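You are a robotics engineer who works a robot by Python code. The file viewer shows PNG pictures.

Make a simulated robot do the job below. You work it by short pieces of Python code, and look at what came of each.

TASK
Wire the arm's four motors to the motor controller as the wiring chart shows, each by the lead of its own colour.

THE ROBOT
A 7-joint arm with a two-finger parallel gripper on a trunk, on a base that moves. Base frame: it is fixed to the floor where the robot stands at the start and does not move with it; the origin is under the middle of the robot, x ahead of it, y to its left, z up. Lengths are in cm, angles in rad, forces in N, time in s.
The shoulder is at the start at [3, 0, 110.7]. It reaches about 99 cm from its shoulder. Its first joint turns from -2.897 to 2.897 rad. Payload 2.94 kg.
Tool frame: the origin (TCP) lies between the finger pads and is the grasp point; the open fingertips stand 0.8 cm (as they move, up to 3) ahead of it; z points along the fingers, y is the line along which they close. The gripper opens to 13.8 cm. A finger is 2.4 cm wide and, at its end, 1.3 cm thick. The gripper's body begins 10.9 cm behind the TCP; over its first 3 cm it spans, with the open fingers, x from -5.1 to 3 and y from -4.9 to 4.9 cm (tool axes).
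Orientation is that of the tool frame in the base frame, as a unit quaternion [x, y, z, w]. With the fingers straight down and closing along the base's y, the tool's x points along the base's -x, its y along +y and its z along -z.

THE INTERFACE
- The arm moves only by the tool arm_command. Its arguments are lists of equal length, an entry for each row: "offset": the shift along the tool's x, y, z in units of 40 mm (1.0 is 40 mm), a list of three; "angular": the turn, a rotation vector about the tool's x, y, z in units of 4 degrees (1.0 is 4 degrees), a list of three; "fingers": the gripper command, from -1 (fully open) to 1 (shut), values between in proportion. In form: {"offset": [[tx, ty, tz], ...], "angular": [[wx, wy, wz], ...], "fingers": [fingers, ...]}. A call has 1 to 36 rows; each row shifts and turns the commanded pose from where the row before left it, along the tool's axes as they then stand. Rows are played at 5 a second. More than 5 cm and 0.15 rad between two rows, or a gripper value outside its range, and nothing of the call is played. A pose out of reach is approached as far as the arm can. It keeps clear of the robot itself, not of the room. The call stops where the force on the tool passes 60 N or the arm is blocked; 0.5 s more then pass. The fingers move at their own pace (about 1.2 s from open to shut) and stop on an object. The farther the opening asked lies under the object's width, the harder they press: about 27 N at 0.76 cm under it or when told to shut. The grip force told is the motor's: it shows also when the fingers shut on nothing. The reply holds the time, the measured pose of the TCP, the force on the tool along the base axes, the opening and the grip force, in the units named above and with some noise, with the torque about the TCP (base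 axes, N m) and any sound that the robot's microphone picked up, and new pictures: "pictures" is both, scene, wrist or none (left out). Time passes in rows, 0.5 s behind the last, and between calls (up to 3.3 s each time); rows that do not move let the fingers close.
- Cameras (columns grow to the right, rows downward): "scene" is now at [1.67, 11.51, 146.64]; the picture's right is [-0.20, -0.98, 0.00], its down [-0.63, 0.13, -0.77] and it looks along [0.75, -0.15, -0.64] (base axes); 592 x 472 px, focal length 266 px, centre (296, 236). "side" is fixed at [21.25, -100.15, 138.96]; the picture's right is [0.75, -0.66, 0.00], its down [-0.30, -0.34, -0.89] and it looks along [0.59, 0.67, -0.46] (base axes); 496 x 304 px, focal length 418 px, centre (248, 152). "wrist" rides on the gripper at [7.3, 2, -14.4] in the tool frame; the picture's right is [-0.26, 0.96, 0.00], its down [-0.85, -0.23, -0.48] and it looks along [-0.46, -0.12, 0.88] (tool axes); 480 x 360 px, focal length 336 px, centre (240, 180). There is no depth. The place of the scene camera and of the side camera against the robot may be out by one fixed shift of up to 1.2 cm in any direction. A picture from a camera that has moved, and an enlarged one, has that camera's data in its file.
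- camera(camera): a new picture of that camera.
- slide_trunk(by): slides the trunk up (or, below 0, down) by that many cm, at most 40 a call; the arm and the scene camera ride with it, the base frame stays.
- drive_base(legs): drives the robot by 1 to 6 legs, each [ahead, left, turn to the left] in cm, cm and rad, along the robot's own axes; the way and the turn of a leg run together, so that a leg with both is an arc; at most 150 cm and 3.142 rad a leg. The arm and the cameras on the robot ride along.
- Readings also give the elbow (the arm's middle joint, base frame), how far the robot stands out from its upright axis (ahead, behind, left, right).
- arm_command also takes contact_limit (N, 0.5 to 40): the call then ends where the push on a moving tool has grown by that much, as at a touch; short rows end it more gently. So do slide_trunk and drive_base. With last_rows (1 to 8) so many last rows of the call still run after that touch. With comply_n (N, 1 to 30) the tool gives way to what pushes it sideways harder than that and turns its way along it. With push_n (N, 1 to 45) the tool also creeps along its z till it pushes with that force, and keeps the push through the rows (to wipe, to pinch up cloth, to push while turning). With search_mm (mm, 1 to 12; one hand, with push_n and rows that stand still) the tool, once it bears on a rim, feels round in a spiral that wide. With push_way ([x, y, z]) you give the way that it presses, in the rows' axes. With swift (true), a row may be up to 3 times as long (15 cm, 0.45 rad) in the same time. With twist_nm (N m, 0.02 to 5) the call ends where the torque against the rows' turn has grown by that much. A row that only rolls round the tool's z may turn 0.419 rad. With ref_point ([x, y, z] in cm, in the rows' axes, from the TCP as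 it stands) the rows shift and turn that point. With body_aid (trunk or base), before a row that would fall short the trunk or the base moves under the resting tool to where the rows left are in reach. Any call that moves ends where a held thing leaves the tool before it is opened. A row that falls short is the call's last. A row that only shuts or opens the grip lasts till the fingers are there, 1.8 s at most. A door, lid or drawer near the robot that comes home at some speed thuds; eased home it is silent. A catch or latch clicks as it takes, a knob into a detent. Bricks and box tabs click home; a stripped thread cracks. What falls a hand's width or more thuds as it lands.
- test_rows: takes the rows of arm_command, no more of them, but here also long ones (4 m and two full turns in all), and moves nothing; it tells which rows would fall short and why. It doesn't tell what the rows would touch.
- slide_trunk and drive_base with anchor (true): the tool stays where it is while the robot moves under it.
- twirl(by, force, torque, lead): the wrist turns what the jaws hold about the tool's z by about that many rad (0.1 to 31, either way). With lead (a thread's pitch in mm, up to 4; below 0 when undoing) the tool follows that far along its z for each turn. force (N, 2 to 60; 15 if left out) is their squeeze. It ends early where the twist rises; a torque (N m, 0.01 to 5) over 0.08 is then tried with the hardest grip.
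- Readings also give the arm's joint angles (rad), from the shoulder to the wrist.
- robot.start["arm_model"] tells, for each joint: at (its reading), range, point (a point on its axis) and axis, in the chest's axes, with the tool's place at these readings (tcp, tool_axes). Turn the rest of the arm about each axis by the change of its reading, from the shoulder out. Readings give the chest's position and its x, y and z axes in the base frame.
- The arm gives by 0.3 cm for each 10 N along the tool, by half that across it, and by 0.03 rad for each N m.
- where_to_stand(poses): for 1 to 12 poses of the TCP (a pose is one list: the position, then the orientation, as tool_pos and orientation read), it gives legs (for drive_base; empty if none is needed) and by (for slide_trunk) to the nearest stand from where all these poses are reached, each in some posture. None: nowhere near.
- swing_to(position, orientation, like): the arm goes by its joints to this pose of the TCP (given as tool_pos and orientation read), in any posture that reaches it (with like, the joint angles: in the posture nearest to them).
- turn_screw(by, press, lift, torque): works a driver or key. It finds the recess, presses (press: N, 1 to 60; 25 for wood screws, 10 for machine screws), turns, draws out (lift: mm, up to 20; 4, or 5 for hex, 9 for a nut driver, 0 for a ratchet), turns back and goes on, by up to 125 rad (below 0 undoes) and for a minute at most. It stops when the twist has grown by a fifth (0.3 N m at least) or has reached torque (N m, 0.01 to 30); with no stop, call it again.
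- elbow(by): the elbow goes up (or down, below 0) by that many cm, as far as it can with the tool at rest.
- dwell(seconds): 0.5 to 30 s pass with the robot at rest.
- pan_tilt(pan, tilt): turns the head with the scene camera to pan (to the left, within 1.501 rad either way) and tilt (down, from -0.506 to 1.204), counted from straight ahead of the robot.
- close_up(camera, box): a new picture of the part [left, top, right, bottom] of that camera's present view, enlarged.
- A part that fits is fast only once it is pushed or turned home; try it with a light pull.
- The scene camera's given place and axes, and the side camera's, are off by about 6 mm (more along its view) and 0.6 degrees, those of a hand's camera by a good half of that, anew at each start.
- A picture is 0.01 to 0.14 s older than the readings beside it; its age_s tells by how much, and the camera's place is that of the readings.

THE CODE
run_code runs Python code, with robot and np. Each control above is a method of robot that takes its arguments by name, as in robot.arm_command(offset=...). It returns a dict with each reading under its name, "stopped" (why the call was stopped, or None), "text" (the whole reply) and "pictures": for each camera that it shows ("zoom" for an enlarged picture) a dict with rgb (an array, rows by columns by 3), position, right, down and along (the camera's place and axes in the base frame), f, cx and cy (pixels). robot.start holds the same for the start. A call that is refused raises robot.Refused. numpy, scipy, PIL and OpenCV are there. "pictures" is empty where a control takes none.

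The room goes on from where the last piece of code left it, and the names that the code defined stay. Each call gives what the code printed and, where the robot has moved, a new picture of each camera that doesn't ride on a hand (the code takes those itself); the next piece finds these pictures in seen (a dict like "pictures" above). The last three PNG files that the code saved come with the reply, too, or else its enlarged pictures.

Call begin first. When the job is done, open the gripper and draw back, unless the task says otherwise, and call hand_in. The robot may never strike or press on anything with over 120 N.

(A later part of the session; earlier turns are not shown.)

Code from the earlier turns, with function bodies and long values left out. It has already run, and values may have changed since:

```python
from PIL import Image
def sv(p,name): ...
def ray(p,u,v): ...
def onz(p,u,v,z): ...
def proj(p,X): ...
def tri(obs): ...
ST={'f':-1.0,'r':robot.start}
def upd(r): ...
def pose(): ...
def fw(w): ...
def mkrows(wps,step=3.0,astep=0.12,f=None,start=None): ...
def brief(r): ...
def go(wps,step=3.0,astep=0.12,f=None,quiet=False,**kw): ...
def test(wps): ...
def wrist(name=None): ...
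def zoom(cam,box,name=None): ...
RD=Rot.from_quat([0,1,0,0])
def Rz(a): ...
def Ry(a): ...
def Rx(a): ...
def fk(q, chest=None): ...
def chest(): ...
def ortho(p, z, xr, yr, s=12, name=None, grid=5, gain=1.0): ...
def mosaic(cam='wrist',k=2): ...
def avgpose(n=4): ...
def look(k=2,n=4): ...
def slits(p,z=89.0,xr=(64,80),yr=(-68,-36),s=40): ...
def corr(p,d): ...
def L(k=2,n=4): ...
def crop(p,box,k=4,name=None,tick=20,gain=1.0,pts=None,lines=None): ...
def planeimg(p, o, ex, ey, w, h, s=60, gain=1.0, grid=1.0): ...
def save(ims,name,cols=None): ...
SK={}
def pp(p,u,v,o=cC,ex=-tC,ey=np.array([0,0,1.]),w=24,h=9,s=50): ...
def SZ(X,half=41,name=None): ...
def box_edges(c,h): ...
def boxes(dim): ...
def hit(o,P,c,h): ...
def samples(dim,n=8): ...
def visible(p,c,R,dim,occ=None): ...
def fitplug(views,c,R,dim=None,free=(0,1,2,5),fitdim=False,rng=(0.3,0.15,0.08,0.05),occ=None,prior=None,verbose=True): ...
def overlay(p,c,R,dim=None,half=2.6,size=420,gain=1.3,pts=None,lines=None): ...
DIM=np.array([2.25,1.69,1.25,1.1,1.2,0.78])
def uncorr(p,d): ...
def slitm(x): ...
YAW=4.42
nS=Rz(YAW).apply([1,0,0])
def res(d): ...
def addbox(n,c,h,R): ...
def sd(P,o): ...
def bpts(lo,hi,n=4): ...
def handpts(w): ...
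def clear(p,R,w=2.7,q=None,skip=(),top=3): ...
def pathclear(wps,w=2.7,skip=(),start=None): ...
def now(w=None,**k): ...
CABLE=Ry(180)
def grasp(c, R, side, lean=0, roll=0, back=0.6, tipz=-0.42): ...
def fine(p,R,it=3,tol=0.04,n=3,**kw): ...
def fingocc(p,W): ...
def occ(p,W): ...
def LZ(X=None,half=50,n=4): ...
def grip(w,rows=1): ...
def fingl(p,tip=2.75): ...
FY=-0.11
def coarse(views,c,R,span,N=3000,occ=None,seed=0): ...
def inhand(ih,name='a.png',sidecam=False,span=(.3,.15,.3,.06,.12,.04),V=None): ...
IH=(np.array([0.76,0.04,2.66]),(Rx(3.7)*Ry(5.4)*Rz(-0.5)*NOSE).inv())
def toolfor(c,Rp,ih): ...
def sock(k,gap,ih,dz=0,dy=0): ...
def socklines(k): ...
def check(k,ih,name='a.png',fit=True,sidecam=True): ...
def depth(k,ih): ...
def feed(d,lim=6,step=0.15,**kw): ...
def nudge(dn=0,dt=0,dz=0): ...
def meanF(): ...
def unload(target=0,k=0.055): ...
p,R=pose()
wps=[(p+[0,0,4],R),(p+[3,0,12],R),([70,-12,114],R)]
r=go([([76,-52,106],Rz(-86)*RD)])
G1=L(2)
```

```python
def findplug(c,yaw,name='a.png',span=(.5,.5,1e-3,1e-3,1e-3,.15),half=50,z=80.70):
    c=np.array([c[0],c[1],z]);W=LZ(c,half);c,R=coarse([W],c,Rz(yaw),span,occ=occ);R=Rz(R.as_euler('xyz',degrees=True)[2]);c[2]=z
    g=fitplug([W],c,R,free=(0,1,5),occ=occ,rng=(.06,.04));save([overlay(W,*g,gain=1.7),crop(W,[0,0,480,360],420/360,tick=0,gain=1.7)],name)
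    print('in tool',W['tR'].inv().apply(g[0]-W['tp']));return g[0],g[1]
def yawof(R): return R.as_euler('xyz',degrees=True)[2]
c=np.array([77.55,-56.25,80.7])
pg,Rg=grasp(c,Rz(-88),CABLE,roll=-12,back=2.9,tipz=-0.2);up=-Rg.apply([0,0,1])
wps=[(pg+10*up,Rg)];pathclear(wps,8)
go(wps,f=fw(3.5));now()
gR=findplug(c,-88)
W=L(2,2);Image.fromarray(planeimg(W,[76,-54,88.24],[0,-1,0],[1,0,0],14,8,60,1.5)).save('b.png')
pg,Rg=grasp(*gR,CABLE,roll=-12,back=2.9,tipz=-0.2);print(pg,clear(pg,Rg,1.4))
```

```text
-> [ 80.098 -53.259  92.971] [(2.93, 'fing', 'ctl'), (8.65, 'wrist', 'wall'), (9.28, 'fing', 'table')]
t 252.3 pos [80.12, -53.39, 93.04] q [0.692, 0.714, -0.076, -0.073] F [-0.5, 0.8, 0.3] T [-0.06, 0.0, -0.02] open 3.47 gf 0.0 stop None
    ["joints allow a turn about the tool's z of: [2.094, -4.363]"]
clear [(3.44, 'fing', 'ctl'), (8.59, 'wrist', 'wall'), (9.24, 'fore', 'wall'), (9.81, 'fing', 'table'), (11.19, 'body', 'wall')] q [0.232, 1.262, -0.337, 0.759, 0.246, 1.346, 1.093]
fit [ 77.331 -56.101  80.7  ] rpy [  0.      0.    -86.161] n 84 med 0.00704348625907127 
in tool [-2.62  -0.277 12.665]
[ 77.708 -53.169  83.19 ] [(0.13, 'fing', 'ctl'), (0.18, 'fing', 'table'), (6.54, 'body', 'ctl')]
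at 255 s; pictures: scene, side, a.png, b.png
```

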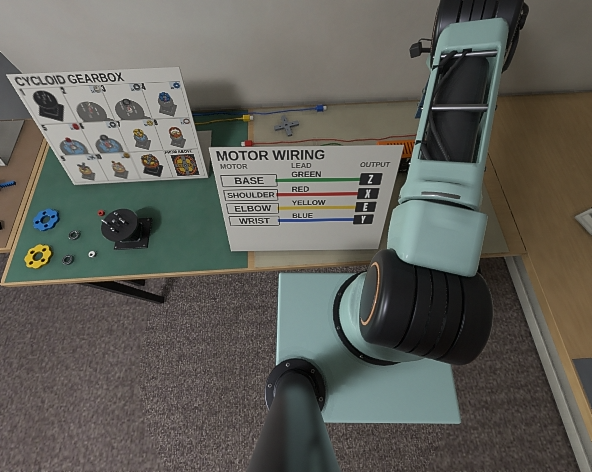

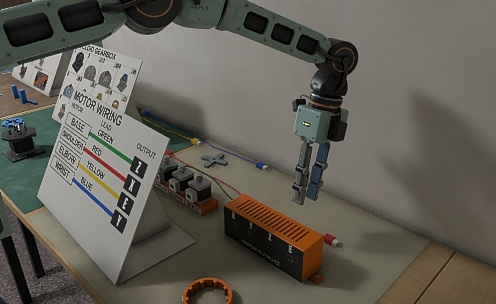

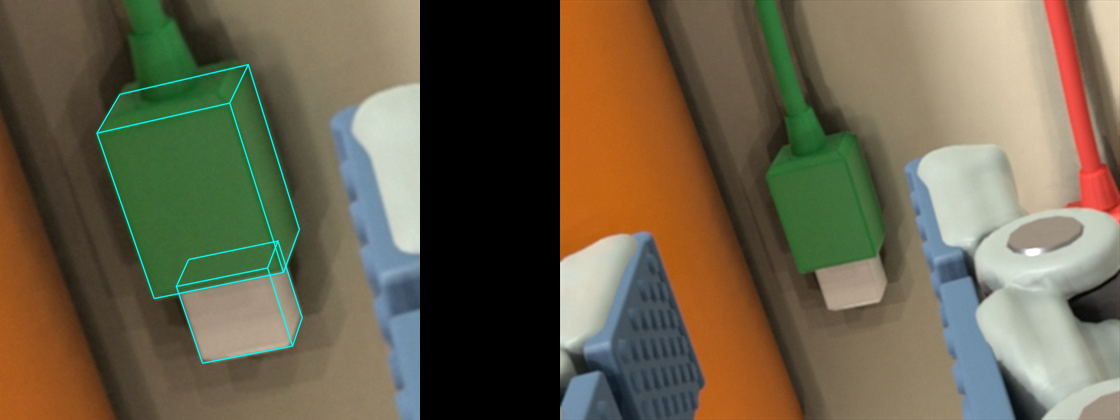

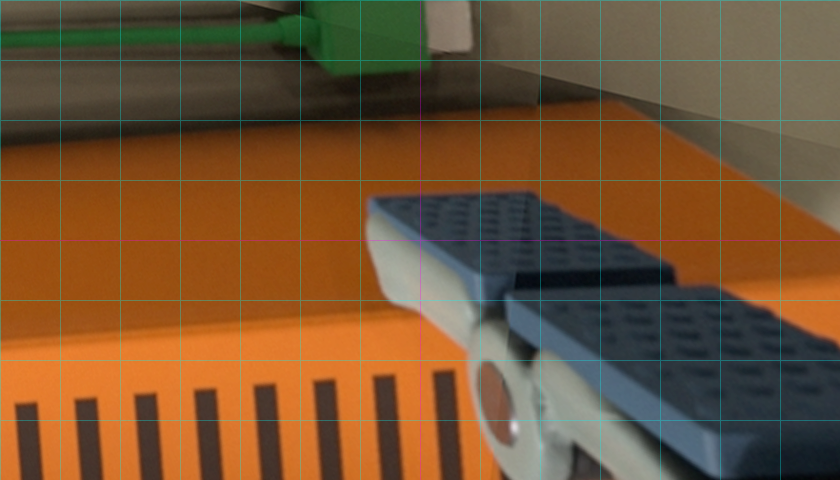

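```python
addbox('ctl',[71.49,-51.65,84.15],[3.2,10.95,4.1],Rz(YAW))
pg,Rg=grasp(*gR,CABLE,roll=-15,back=2.9,tipz=-0.08);pg=pg+0.15*nS-Rg.apply([0,FY,0]);up=-Rg.apply([0,0,1]);print(pg,clear(pg,Rg,1.5))
test([(pg+9*up,Rg),(pg,Rg)])
go([(pg+9*up,Rg)],f=fw(1.5));fine(pg+9*up,Rg,it=1)
go([(pg+2*up,Rg)],step=1,contact_limit=4);now()
W=LZ(gR[0]+[0,2,0]);crop(W,[0,0,480,360],2,'a.png',tick=0,gain=1.7,lines=[[Rg.apply([x,y+FY,2.75])+pg for x in(-1.2,1.2)] for y in(-.75,.75)]);
```

```text
[ 78.103 -53.141  83.248] [(0.19, 'fing', 'table'), (0.65, 'fing', 'ctl'), (6.92, 'body', 'ctl')]
every row is in reach
t 256.3 pos [80.5, -52.99, 91.88] q [0.679, 0.722, -0.097, -0.091] F [-0.7, -0.1, 1.0] T [0.0, -0.01, -0.03] open 1.49 gf 0.0 stop None
    ["joints allow a turn about the tool's z of: [1.92, -4.363]"]
fine err [ 0.037 -0.072  0.051] [-0.375  0.068  0.106] F [-0.3, 0.3, -0.4]
t 263.0 pos [78.56, -53.16, 85.07] q [0.676, 0.725, -0.094, -0.087] F [-0.2, -0.1, 0.0] T [0.01, -0.03, 0.02] open 1.49 gf 0.1 stop None
    ["joints allow a turn about the tool's z of: [2.094, -4.363]"]
clear [(1.11, 'fing', 'ctl'), (2.02, 'fing', 'table'), (8.78, 'body', 'ctl'), (8.92, 'wrist', 'wall'), (9.44, 'fore', 'wall')] q [0.232, 1.398, -0.328, 0.721, 0.232, 1.286, 1.08]
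at 265 s; pictures: scene, side, a.png
```

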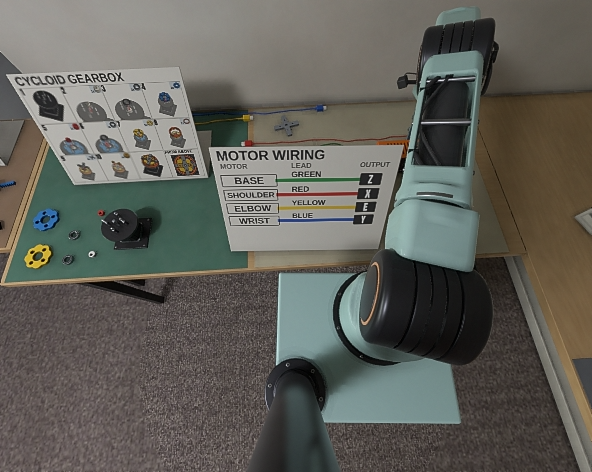

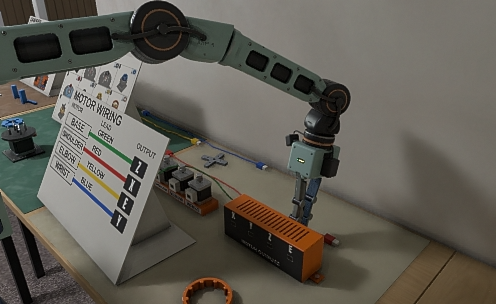

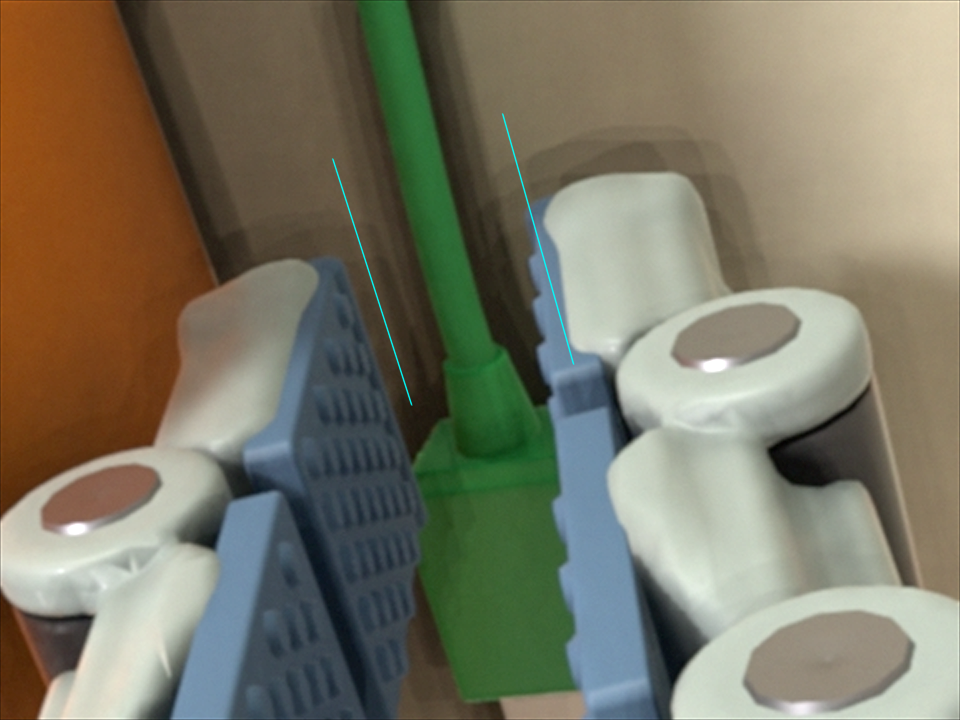

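```python
go([(pg,Rg)],step=0.5,contact_limit=4)
grip(0.9)
p,R=pose();go([(p+[0,0,-0.3],None)],step=0.1,contact_limit=3)
grip(None,2)
W=LZ(gR[0]+[0,2,0]);i1=crop(W,[0,0,480,360],1.4,tick=0,gain=1.7)
p,R=pose();go([(p+[0.1,0,0.4],None),(p+[2.0,0.0,0.4],None)],step=0.4,contact_limit=5)
W=LZ(gR[0]+[2,2,0]);i2=crop(W,[0,0,480,360],1.4,tick=0,gain=1.7);save([i1,i2],'a.png')
```

```text
t 266.2 pos [78.19, -53.01, 83.25] q [0.677, 0.725, -0.094, -0.087] F [0.0, 1.1, -0.3] T [0.03, 0.02, -0.03] open 1.49 gf 0.0 stop None
    ["joints allow a turn about the tool's z of: [2.094, -4.363]"]
t 266.9 pos [78.19, -53.02, 83.25] q [0.677, 0.725, -0.094, -0.087] F [0.3, 1.2, -0.2] T [-0.01, 0.04, 0.01] open 0.84 gf 0.1 stop None
    ['mean force: [0.05, -0.04, 0.08]', "joints allow a turn about the tool's z of: [2.094, -4.363]"]
t 268.4 pos [78.23, -53.1, 83.2] q [0.677, 0.725, -0.094, -0.087] F [-1.3, -0.1, 1.7] T [-0.01, 0.02, -0.02] open 0.84 gf 0.0 stop stopped in row 3: the force on the tool changed by as much as was asked; the commanded pose now lies on the row's line, as far along as the tool got
    ["joints allow a turn about the tool's z of: [2.094, -4.363]", "stopped in row 3: the force on the tool changed by as much as was asked; the commanded pose now lies on the row's line, as far along as the tool got"]
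t 269.1 pos [78.13, -53.16, 83.29] q [0.677, 0.725, -0.094, -0.087] F [-0.2, 0.4, -0.6] T [0.0, 0.01, 0.04] open 0.65 gf 26.6 stop None
    ['mean force: [0.27, 0.15, 0.25]', "joints allow a turn about the tool's z of: [2.094, -4.363]"]
t 272.9 pos [80.26, -53.04, 83.59] q [0.676, 0.726, -0.095, -0.088] F [0.0, 0.9, -0.7] T [0.04, 0.04, -0.01] open 0.65 gf 26.6 stop None
    ["joints allow a turn about the tool's z of: [1.92, -4.189]"]
at 275 s; pictures: scene, side, a.png
```

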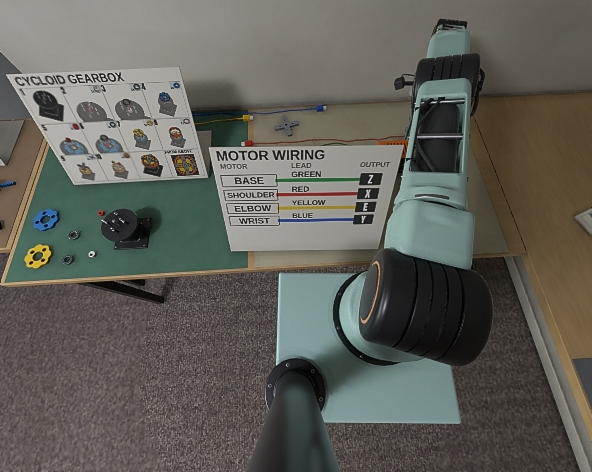

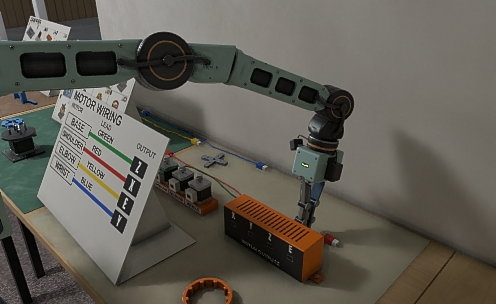

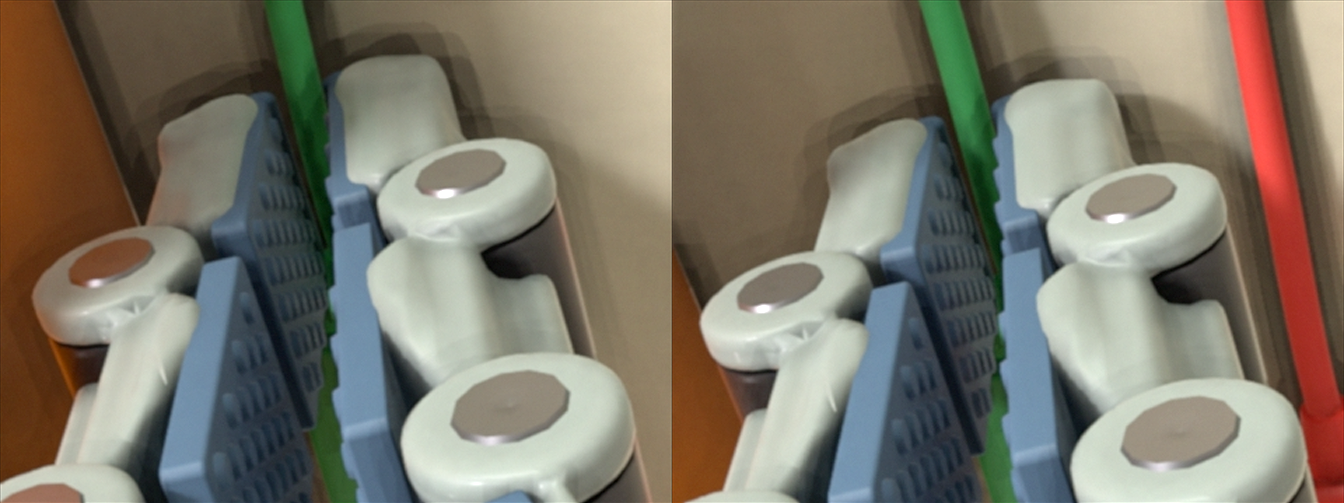

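```python
p,R=pose();go([(p+[0,0,-0.25],None)],step=0.12,contact_limit=3)
grip(1.6)
go([(p+4*up,None)],step=1,contact_limit=5)
c=gR[0]+[2.05,0,0]
pg,Rg=grasp(c,gR[1],CABLE,tipz=-0.3)
go([(pg+[0,0,6],Rg)],f=fw(3.0),step=1,contact_limit=5)
gR=findplug(c,yawof(gR[1]))
pg,Rg=grasp(*gR,CABLE,tipz=-0.3);print(pg,clear(pg,Rg,2.6))
```

```text
t 275.9 pos [80.23, -53.09, 83.4] q [0.676, 0.725, -0.095, -0.088] F [-0.1, -0.4, -0.4] T [0.01, 0.01, 0.03] open 0.65 gf 26.8 stop None
    ["joints allow a turn about the tool's z of: [1.92, -4.189]"]
t 276.4 pos [80.19, -53.25, 83.37] q [0.677, 0.725, -0.095, -0.087] F [-1.3, 0.6, 1.0] T [0.03, 0.03, 0.02] open 1.56 gf 0.2 stop None
    ['mean force: [-0.55, 0.38, 0.41]', "joints allow a turn about the tool's z of: [1.92, -4.189]"]
t 278.8 pos [81.34, -52.79, 87.41] q [0.677, 0.725, -0.095, -0.087] F [-0.2, 0.5, -0.4] T [0.02, -0.02, -0.06] open 1.58 gf 0.1 stop None
    ["joints allow a turn about the tool's z of: [1.92, -4.189]"]
t 280.8 pos [79.4, -55.58, 89.08] q [0.684, 0.73, -0.003, -0.001] F [0.5, 0.3, -0.2] T [-0.02, -0.01, -0.01] open 3.0 gf 0.0 stop None
    ["joints allow a turn about the tool's z of: [2.443, -4.538]"]
fit [ 79.714 -55.837  80.7  ] rpy [  0.      0.    -82.275] n 71 med 0.006800722835939333 
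in tool [-0.246  0.356  8.396]
[ 79.633 -55.243  83.15 ] [(0.35, 'fing', 'table'), (1.07, 'fing', 'ctl'), (5.8, 'body', 'ctl')]
at 283 s; pictures: scene, side, a.png
```

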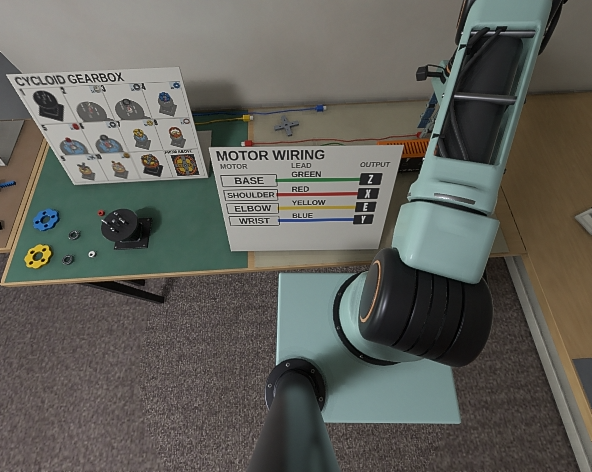

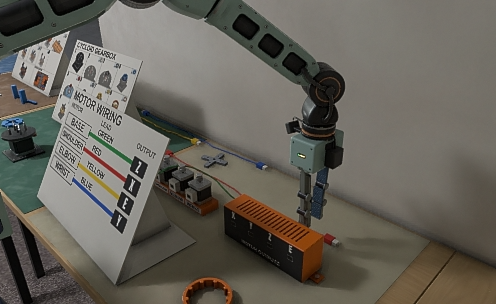

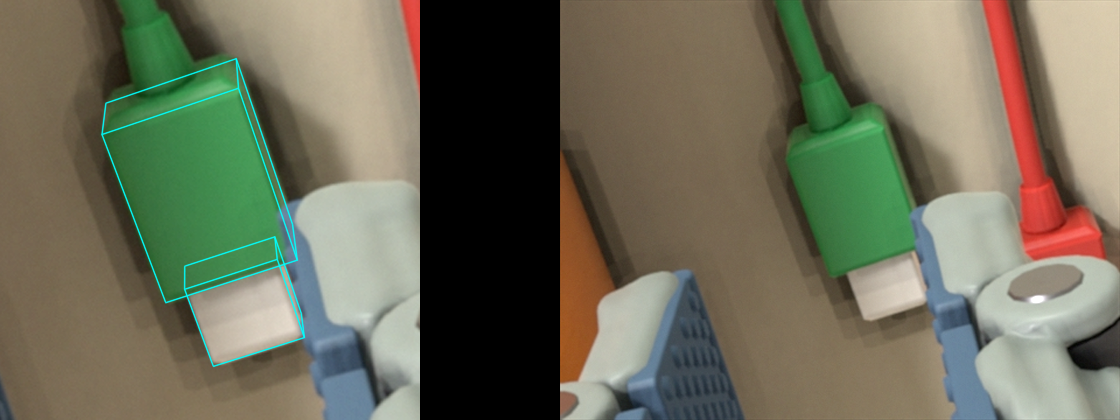

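```python
def descend(g,side,lean=0,roll=0,back=0.65,w=2.6,h=3.0,off=np.zeros(3)):
    pg,Rg=grasp(*g,side,lean=lean,roll=roll,back=back,tipz=-0.33);pg=pg-Rg.apply([0,FY/2,0])+off;up=-Rg.apply([0,0,1])
    go([(pg+h*up,Rg)],f=fw(w),step=1,contact_limit=5,quiet=True)
    g=findplug(g[0],yawof(g[1]),span=(.3,.3,1e-3,1e-3,1e-3,.06))
    pg,Rg=grasp(*g,side,lean=lean,roll=roll,back=back,tipz=-0.33);pg=pg-Rg.apply([0,FY/2,0])+off
    go([(pg+1.6*up,Rg),(pg-0.15*up,Rg)],step=0.4,contact_limit=3.5)
    g=findplug(g[0],yawof(g[1]),span=(.3,.3,1e-3,1e-3,1e-3,.06));return g
def closeon(g):
    nudge(0,0,0.06);grip(1.9);grip(None,2)
    W=LZ();c,R=coarse([W],g[0],g[1],(.25,.25,1e-3,1e-3,1e-3,.08),occ=occ);R=Rz(yawof(R));c[2]=g[0][2]
    c,R,_=fitplug([W],c,R,free=(0,1,5),occ=occ,rng=(.05,.04))
    ih=(W['tR'].inv().apply(c-W['tp']),W['tR'].inv()*R);print('in hand',ih[0],ih[1].as_euler('xyz',degrees=True))
    return ih,overlay(W,c,R,gain=1.7)
def ihview(ih):
    W=LZ(n=1);return overlay(W,W['tR'].apply(ih[0])+W['tp'],W['tR']*ih[1],gain=1.7)
gR=descend(gR,CABLE,lean=-3,back=0.68)
```

```text
fit [ 79.691 -55.854  80.7  ] rpy [  0.      0.    -82.261] n 93 med 0.006319269897090426 
in tool [-0.696 -0.133  5.537]
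t 288.9 pos [79.57, -54.91, 83.27] q [0.655, 0.755, -0.016, 0.021] F [-0.3, -0.9, 1.3] T [0.01, 0.0, 0.0] open 2.6 gf 0.0 stop stopped in row 9: the force on the tool changed by as much as was asked; the commanded pose now lies on the row's line, as far along as the tool got
    ["joints allow a turn about the tool's z of: [2.443, -4.538]", "stopped in row 9: the force on the tool changed by as much as was asked; the commanded pose now lies on the row's line, as far along as the tool got"]
fit [ 79.73  -55.845  80.7  ] rpy [  0.      0.    -82.156] n 69 med 0.004056372239138827 
in tool [-0.81   0.011  2.616]
at 291 s; pictures: scene, side, a.png
```

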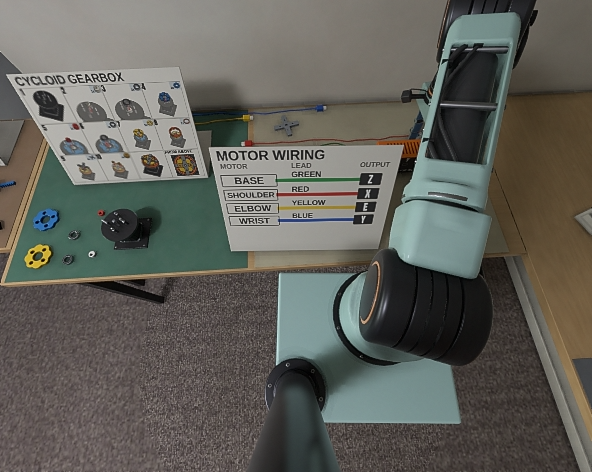

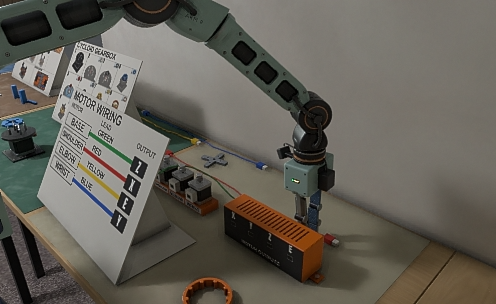

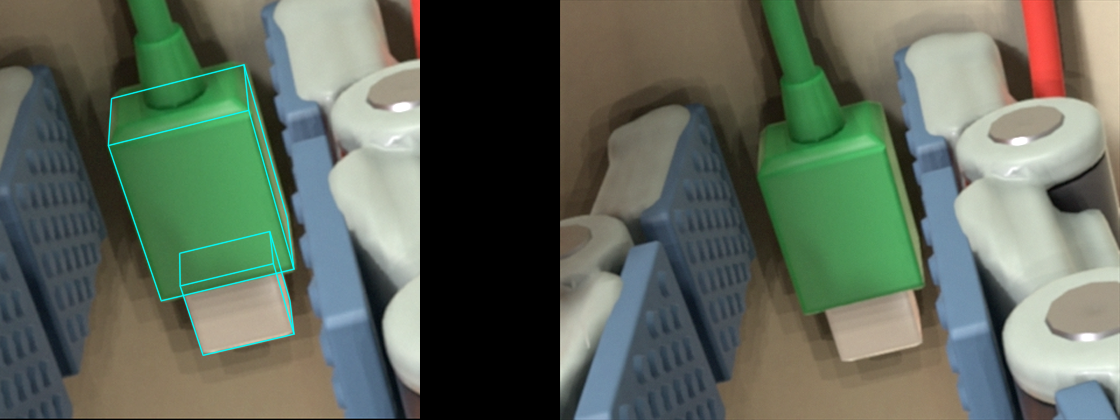

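```python
IH,i1=closeon(gR)
p,R=pose()
wps=[(p+[0,1,5],R),([79,-49,97],R),([74,-43,110],Rz(15)*R)];pathclear(wps,1.7)
go(wps,step=1.2,contact_limit=4);now()
save([i1,ihview(IH)],'a.png');sv(SZ([70,-30,95],120),'b.png');sv(mosaic('wrist',2),'c.png')
```

```text
t 291.8 pos [79.57, -54.9, 83.31] q [0.655, 0.755, -0.016, 0.021] F [0.2, 0.3, 0.1] T [-0.02, 0.02, -0.05] open 1.89 gf 0.4 stop None
    ['mean force: [-0.08, -0.4, 0.32]', "joints allow a turn about the tool's z of: [2.443, -4.538]"]
t 292.8 pos [79.57, -54.9, 83.3] q [0.655, 0.755, -0.016, 0.021] F [-0.3, 0.8, -0.1] T [0.02, 0.02, 0.02] open 1.71 gf 26.5 stop None
    ['mean force: [-0.27, -0.03, 0.02]', "joints allow a turn about the tool's z of: [2.443, -4.538]"]
fit [ 79.577 -55.865  80.7  ] rpy [  0.      0.    -79.554] n 17 med 0.0017529396839851554 
in hand [-0.817 -0.148  2.649] [179.931  -3.025 177.669]
 -> [ 79.58  -53.9    88.303] [(1.48, 'fing', 'ctl'), (1.69, 'fing', 'table'), (7.01, 'body', 'ctl')]
 -> [ 79. -49.  97.] [(2.41, 'fing', 'ctl'), (6.68, 'fing', 'table'), (12.0, 'body', 'ctl')]
 -> [ 74. -43. 110.] [(7.56, 'fing', 'ctl'), (14.52, 'fing', 'chart'), (15.31, 'fing', 'table')]
t 307.4 pos [74.1, -42.94, 109.89] q [0.552, 0.833, -0.016, 0.023] F [-0.5, -0.5, 0.0] T [0.01, 0.01, -0.02] open 1.71 gf 26.6 stop None
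    ["joints allow a turn about the tool's z of: [2.793, -4.538]"]
clear [(14.56, 'fing', 'chart'), (17.77, 'body', 'chart'), (18.83, 'fing', 'ctl'), (19.64, 'body', 'wall'), (19.94, 'wrist', 'wall')] q [0.012, 0.557, -0.3, 1.559, 0.131, 1.018, 0.841]
at 308 s; pictures: scene, side, a.png, b.png, c.png
```

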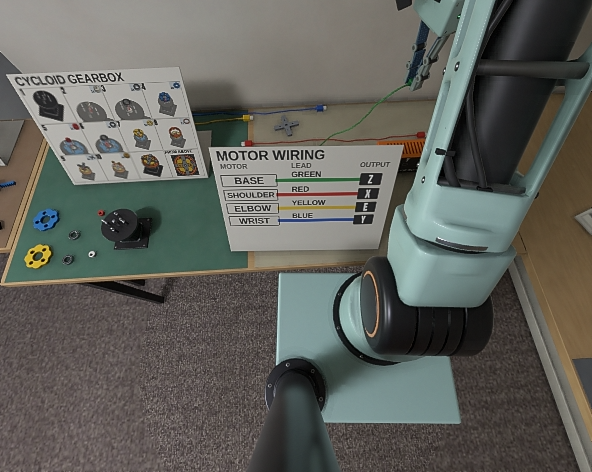

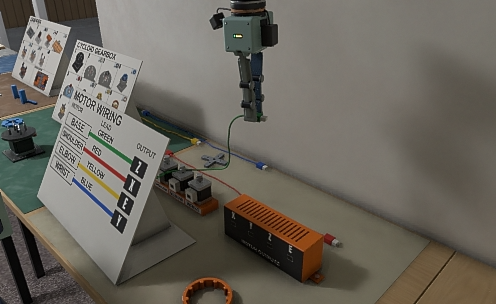

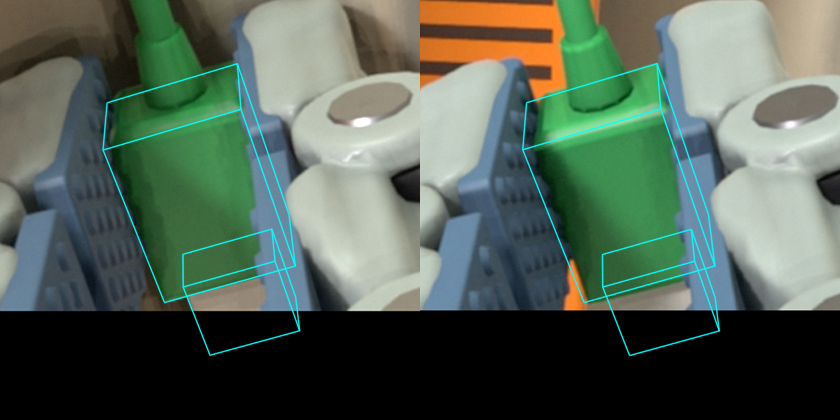

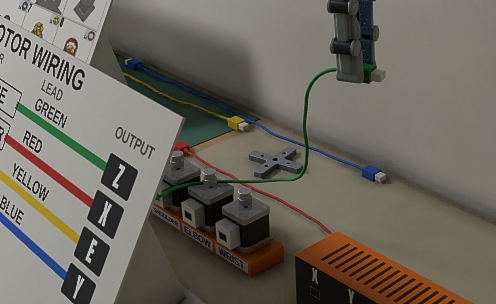

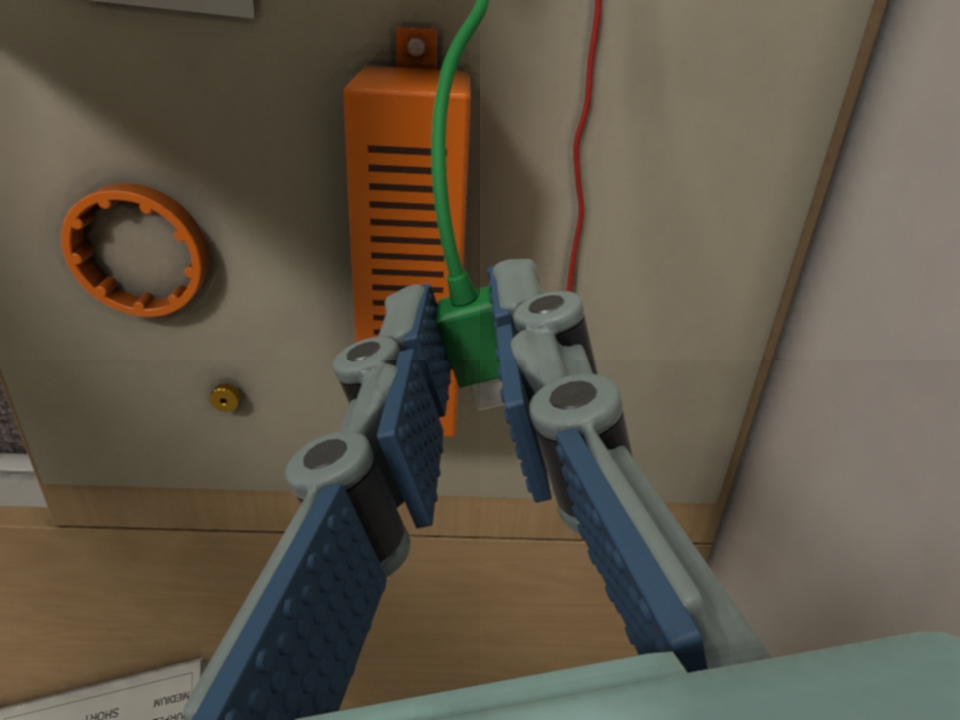

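```python
def fingocc(p,W):
    R=p['tR'];o=R.inv().apply(np.array(p['position'])-p['tp']);P=R.inv().apply(W-p['tp']);a=p['opening']/2;m=np.zeros(len(P),bool)
    for s_ in(-1,1):
        m|=hit(o,P,np.array([0,FY/2+s_*(a+.74),-3]),np.array([1.3,.72,5.8]))
        m|=hit(o,P,np.array([0,FY/2+s_*(a+1.4),-3.5]),np.array([1.5,.9,3.3]))
    return m
_LZ=LZ
def LZ(X=None,half=50,n=4):
    if X is None:
        p,R=pose();X=p+R.apply([0.0,0,2.6]);half=55
    return _LZ(X,half,n)
IH0=(np.array([-0.81,-0.05,2.65]),(Ry(-3)*CABLE).inv())
IHb,V=inhand(IH0,'a.png',sidecam=True,span=(.2,.15,.2,.03,.05,.03))
p,R=pose()
wps=[([68,-45,115],Rz(30)*R),([63,-48,113],Rz(71)*R)];pathclear(wps,1.7)
go(wps,step=1.2,contact_limit=4);now()
sv(SZ([68,-35,95],130),'b.png');sv(mosaic('wrist',2),'c.png')
```

```text
fit [ 74.451 -43.718 107.568] rpy [ -0.406  -0.715 -67.946] n 143 med 0.011392968369280916 
in hand [-0.714  0.029  2.364] tool in plug rpy [ 0.125 -2.375  0.715] tip [-2.937  0.001  2.456]
 -> [ 68. -45. 115.] [(12.3, 'fing', 'chart'), (17.98, 'body', 'chart'), (19.67, 'fing', 'ctl')]
 -> [ 63. -48. 113.] [(9.03, 'fing', 'chart'), (17.3, 'body', 'chart'), (18.5, 'fing', 'strutR')]
t 316.2 pos [63.0, -47.94, 112.99] q [-0.035, 0.999, 0.001, 0.029] F [0.2, 0.3, -0.8] T [0.01, -0.05, 0.0] open 1.71 gf 27.3 stop None
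    ["joints allow a turn about the tool's z of: [4.363, -2.618]"]
clear [(8.97, 'fing', 'chart'), (17.29, 'body', 'chart'), (18.44, 'fing', 'strutR'), (20.65, 'cam', 'chart'), (20.95, 'box', 'chart')] q [0.325, 0.269, -0.124, 1.885, 0.075, 0.941, -0.553]
at 316 s; pictures: scene, side, a.png, b.png, c.png
```

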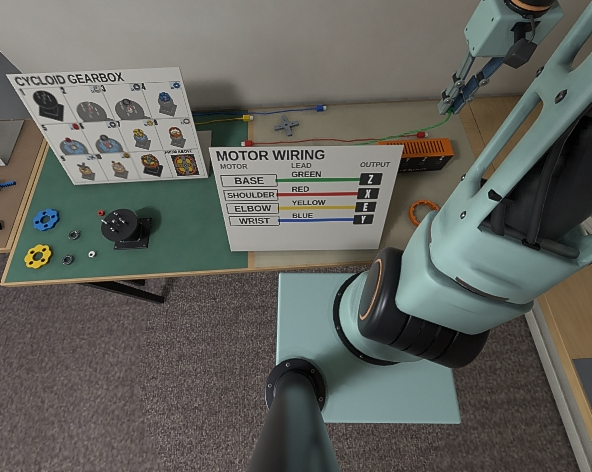

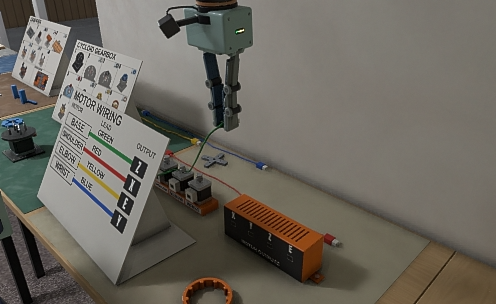

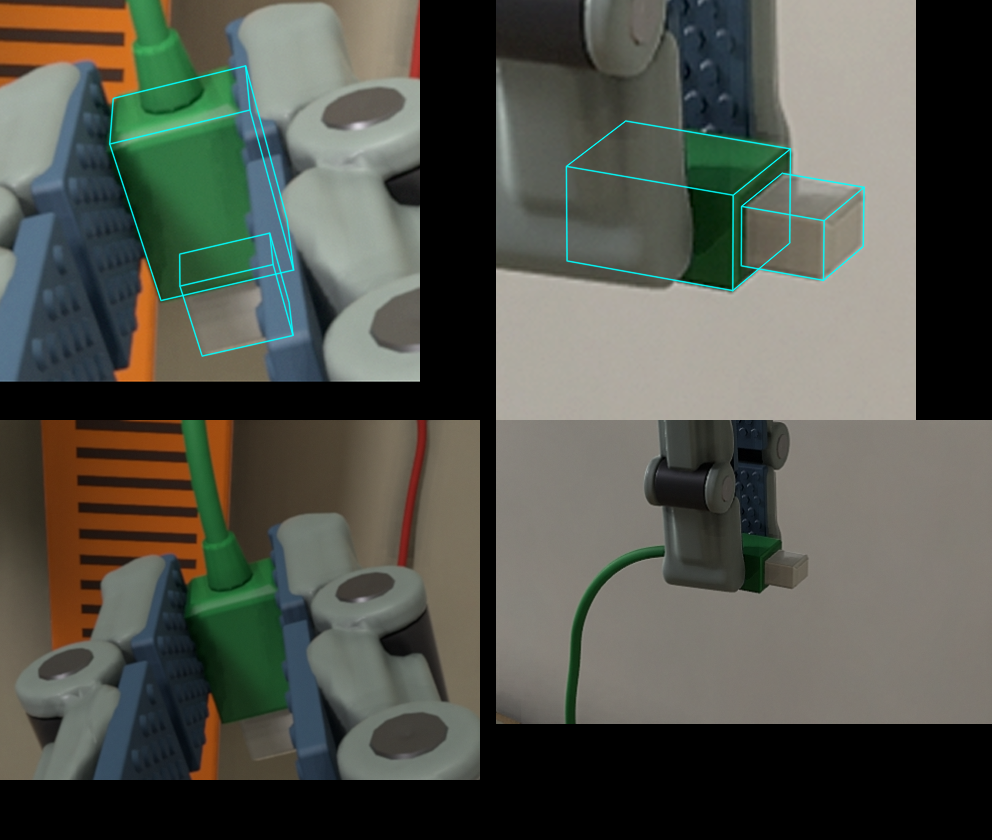

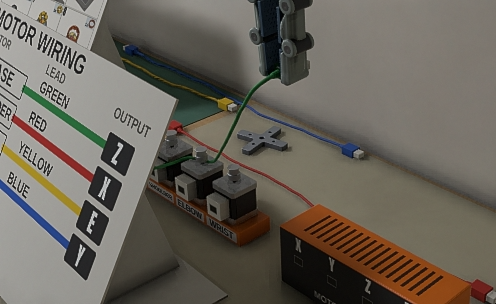

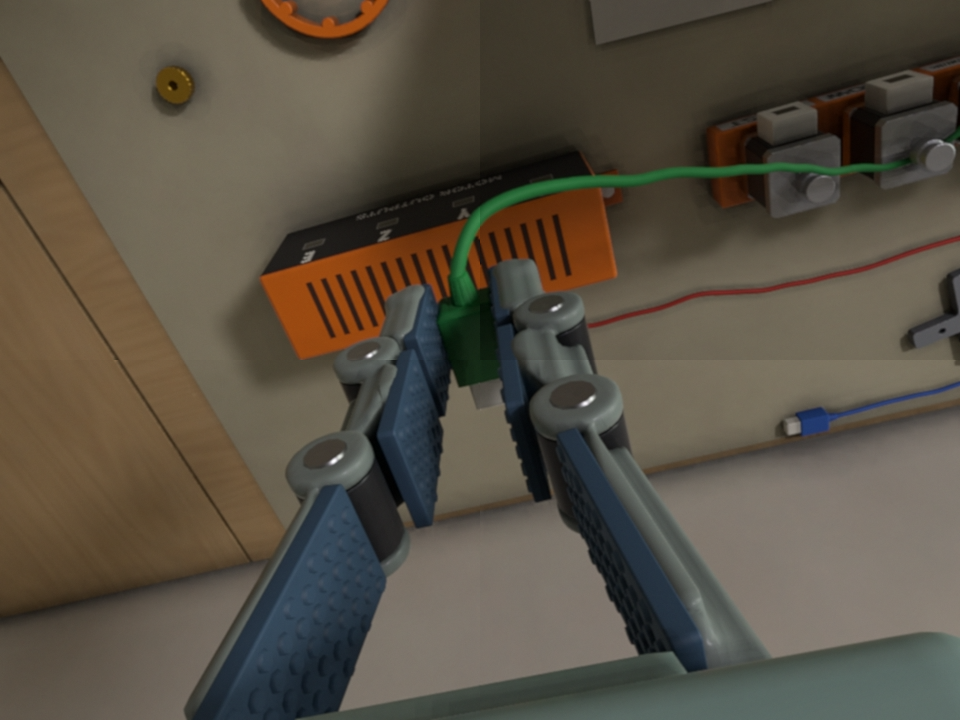

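```python
Z=SZ(SK['ELBOW']+3.6*nS+[0,0,3],30);crop(Z,[0,0,496,304],2.5,'a.png',tick=0,gain=1.4)
z=zoom('wrist',[400,40,480,100]);crop(z,[0,0,480,360],2,'b.png',tick=0,gain=1.4);
```

```text
at 316 s; pictures: a.png, b.png
```

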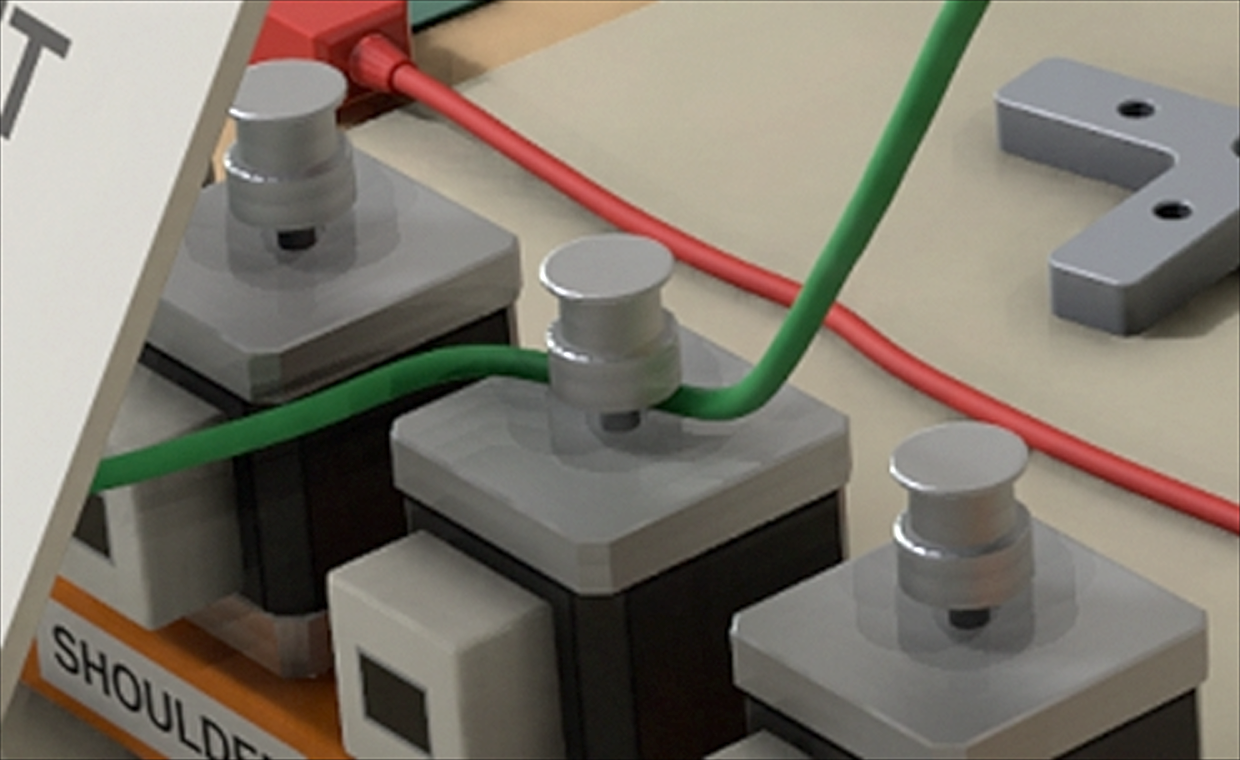

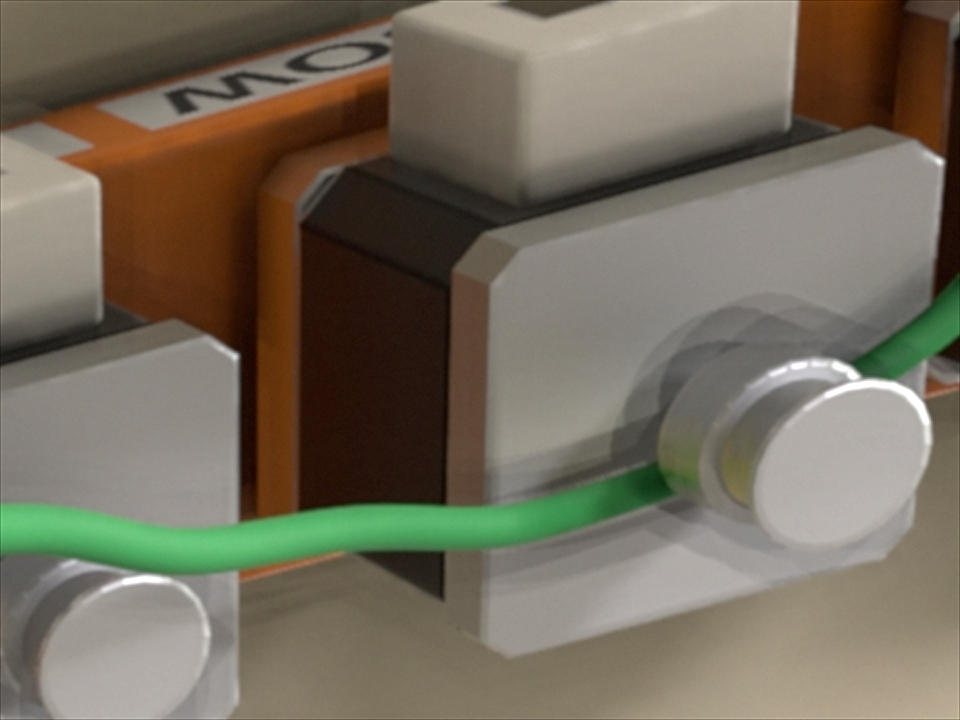

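```python
p,R=pose();Rins=R
R2=Ry(-25)*R
wps=[([72,-40,114],Rz(-20)*R),([82,-30,117],Rz(-10)*Ry(-15)*R),([82,-22,123],R2)];pathclear(wps,1.7);test(wps)
go(wps,step=1.2,contact_limit=3);now()
sv(SZ([70,-22,95],80),'a.png')
```

```text
-> [ 72. -40. 114.] [(8.98, 'fing', 'chart'), (17.37, 'body', 'chart'), (18.17, 'fing', 'strutR')]
 -> [ 82. -30. 117.] [(13.94, 'fing', 'wall'), (14.71, 'box', 'wall'), (15.2, 'fing', 'chart')]
 -> [ 82. -22. 123.] [(13.18, 'fing', 'wall'), (15.0, 'box', 'wall'), (16.07, 'body', 'wall')]
every row is in reach
t 331.2 pos [82.15, -22.05, 122.94] q [-0.034, 0.97, -0.01, 0.242] F [0.6, -0.7, 1.0] T [0.01, -0.03, 0.02] open 1.71 gf 26.8 stop None
    ["joints allow a turn about the tool's z of: [3.665, -3.84]"]
clear [(13.04, 'fing', 'wall'), (16.53, 'box', 'wall'), (17.74, 'body', 'wall'), (20.85, 'wrist', 'wall'), (23.3, 'fore', 'wall')] q [-0.19, 0.314, -0.038, 1.611, -0.101, 0.735, 0.148]
at 331 s; pictures: scene, side, a.png
```

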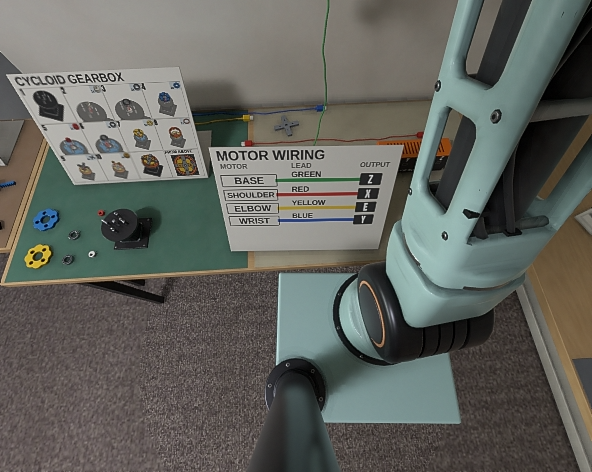

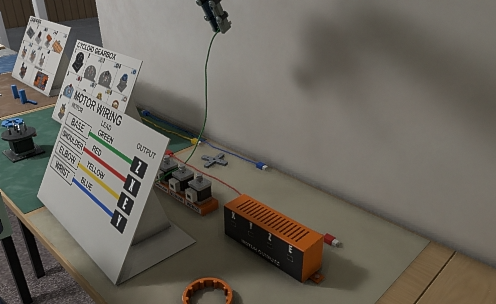

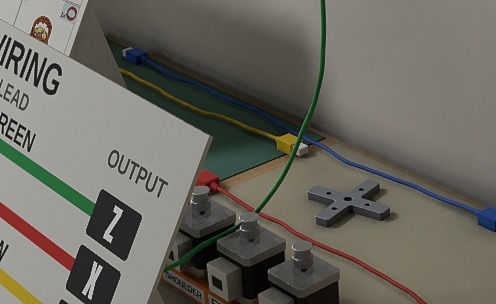

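```python
wps=[([78,-21,129],R2),([68,-22,131],R2)];test(wps)
go(wps,step=1.0,contact_limit=3);now()
sv(SZ([68,-22,95],80),'a.png')
```

```text
every row is in reach
t 340.4 pos [67.96, -22.1, 130.99] q [-0.034, 0.968, -0.007, 0.247] F [0.4, 0.5, -0.9] T [0.0, 0.03, -0.02] open 1.71 gf 26.4 stop None
    ["joints allow a turn about the tool's z of: [2.618, -4.014]"]
clear [(23.99, 'fing', 'chart'), (27.17, 'fing', 'wall'), (29.59, 'upper', 'strutR'), (30.09, 'fing', 'strutR'), (30.58, 'upper', 'chart')] q [1.66, 0.274, 2.094, 1.895, -0.52, 0.965, 0.541]
at 340 s; pictures: scene, side, a.png
```

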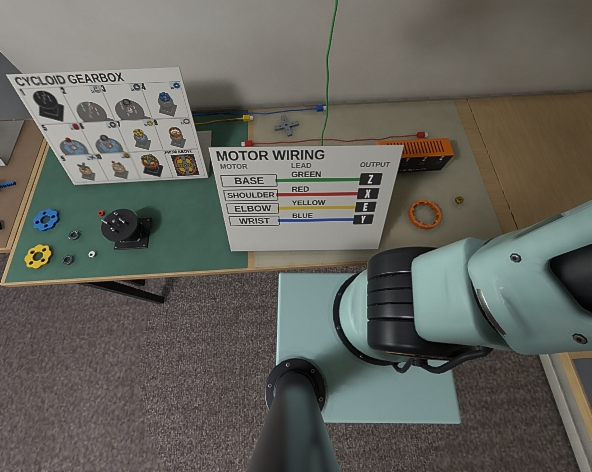

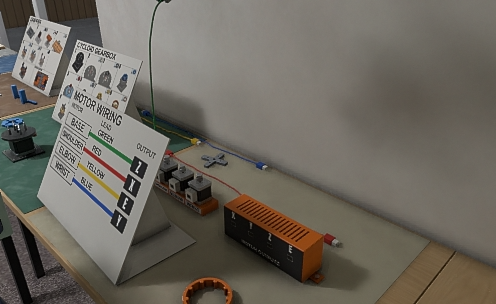

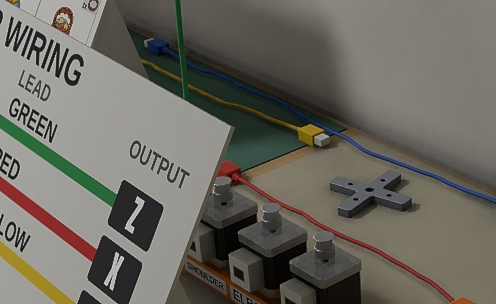

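```python
IH=(np.array([-0.79,-0.03,2.6]),(Ry(-2.8)*CABLE).inv())
pi,Ri=sock('Z',0.6,IH);print(pi)
wps=[([65,-38,124],Ry(-12)*Ri),([64,-50,111],Ri),(pi+[-0.5,0,10],Ri)];pathclear(wps+[(pi,Ri)],1.7);test(wps+[(pi,Ri)])
go(wps,step=1.2,contact_limit=3);now();print(ST['r']['elbow'])
sv(SZ([66,-38,88],100),'a.png')
```

```text
[ 64.636 -54.753  87.403]
 -> [ 65. -38. 124.] [(15.92, 'fing', 'chart'), (21.93, 'fing', 'strutR'), (26.71, 'body', 'chart')]
 -> [ 64. -50. 111.] [(9.67, 'fing', 'chart'), (16.28, 'body', 'chart'), (18.82, 'fing', 'strutR')]
 -> [ 64.136 -54.753  97.403] [(7.12, 'fing', 'ctl'), (10.55, 'fing', 'chart'), (11.23, 'body', 'chart')]
 -> [ 64.636 -54.753  87.403] [(2.38, 'fing', 'ctl'), (4.55, 'fing', 'table'), (10.28, 'body', 'ctl')]
every row is in reach
t 361.0 pos [64.07, -54.68, 97.31] q [-0.04, 0.999, 0.001, 0.026] F [0.2, 0.4, 0.4] T [0.02, -0.02, -0.03] open 1.71 gf 26.7 stop None
    ["joints allow a turn about the tool's z of: [4.538, -3.316]"]
clear [(7.06, 'fing', 'ctl'), (11.38, 'body', 'chart'), (12.84, 'fing', 'chart'), (13.36, 'cam', 'chart'), (14.45, 'fing', 'table')] q [1.279, 0.918, 1.007, 1.85, -0.972, 0.906, 0.106]
[33.3, -57.51, 143.18]
at 361 s; pictures: scene, side, a.png
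```

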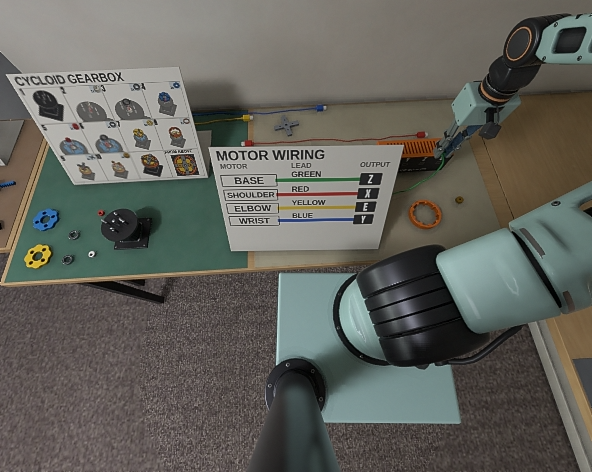

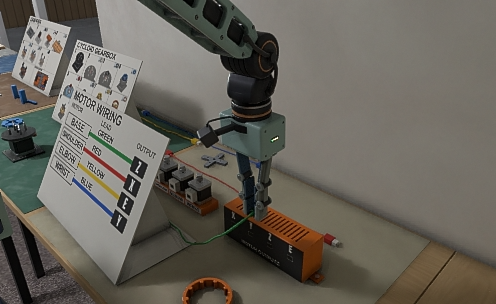

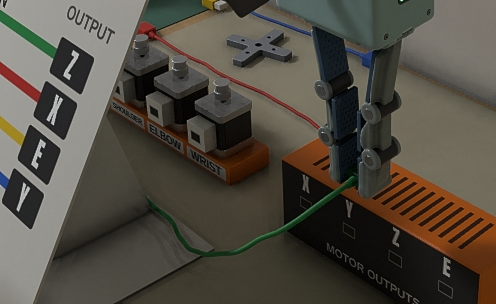

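```python
go([(pi+[-0.3,0,3],Ri),(pi,Ri)],step=1.0,contact_limit=4);fine(pi,Ri,it=2);now()
def check(k,ih,name='a.png',fit=True,sidecam=True):
    W=LZ(SK[k]-(2.0)*nS,half=58);c=W['tR'].apply(ih[0])+W['tp'];R=W['tR']*ih[1]
    def rel(c,R):
        tip=c+R.apply([2.225,0,0]);print('tip-socket (n,t,z)',Rz(-YAW).apply(tip-SK[k]),'rpy',(Rz(-YAW)*R).as_euler('xyz',degrees=True))
    rel(c,R)
    if fit:
        c1,R1=coarse([W],c,R,(.25,.2,1e-3,1e-3,1e-3,.02),occ=occ);c,R,_=fitplug([W],c1,R1,free=(0,1,5),occ=occ,rng=(.05,.04),verbose=False,prior=[1,1,1,1,1,.01]);rel(c,R)
    ims=[overlay(W,c,R,half=3.3,size=700,gain=1.8,lines=socklines(k)),overlay(W,c,R,dim=DIM*[1,1,1,1,1,1],half=3.3,size=700,gain=1.8)]
    u,v=proj(W,c+R.apply([0.4,0,0]));hp=int(3.3*W['f']/np.linalg.norm(c-W['position']));ims[1]=crop(W,[int(u)-hp,int(v)-hp,int(u)+hp,int(v)+hp],700/(2*hp),tick=0,gain=1.8)
    if sidecam and k!='BASE':
        Z=SZ(SK[k]);ims.append(overlay(Z,c,R,half=3.3,size=700,gain=1.8,lines=socklines(k)))
        u,v=proj(Z,c+R.apply([0.4,0,0]));hp=int(3.3*Z['f']/np.linalg.norm(c-Z['position']));ims.append(crop(Z,[int(u)-hp,int(v)-hp,int(u)+hp,int(v)+hp],700/(2*hp),tick=0,gain=1.8))
    save(ims,name,2);return W
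W=check('Z',IH)
```

```text
t 365.4 pos [64.65, -54.6, 87.43] q [-0.04, 0.999, 0.001, 0.022] F [0.0, -0.7, 0.0] T [-0.01, 0.04, 0.0] open 1.71 gf 27.7 stop None
    ["joints allow a turn about the tool's z of: [4.538, -3.316]"]
fine err [-0.014  0.037  0.053] [ 0.001 -0.047 -0.292] F [0.3, -1.0, -0.7]
clear [(2.35, 'fing', 'ctl'), (4.49, 'fing', 'table'), (10.22, 'body', 'ctl'), (11.29, 'box', 'ctl'), (11.61, 'body', 'chart')] q [1.169, 1.087, 0.841, 1.803, -1.138, 0.775, 0.208]
tip-socket (n,t,z) [-0.591 -0.053 -0.056] rpy [ 0.015  0.047 -0.292]
tip-socket (n,t,z) [-0.765 -0.112 -0.059] rpy [0.059 0.107 0.222]
at 373 s; pictures: scene, side, a.png
```

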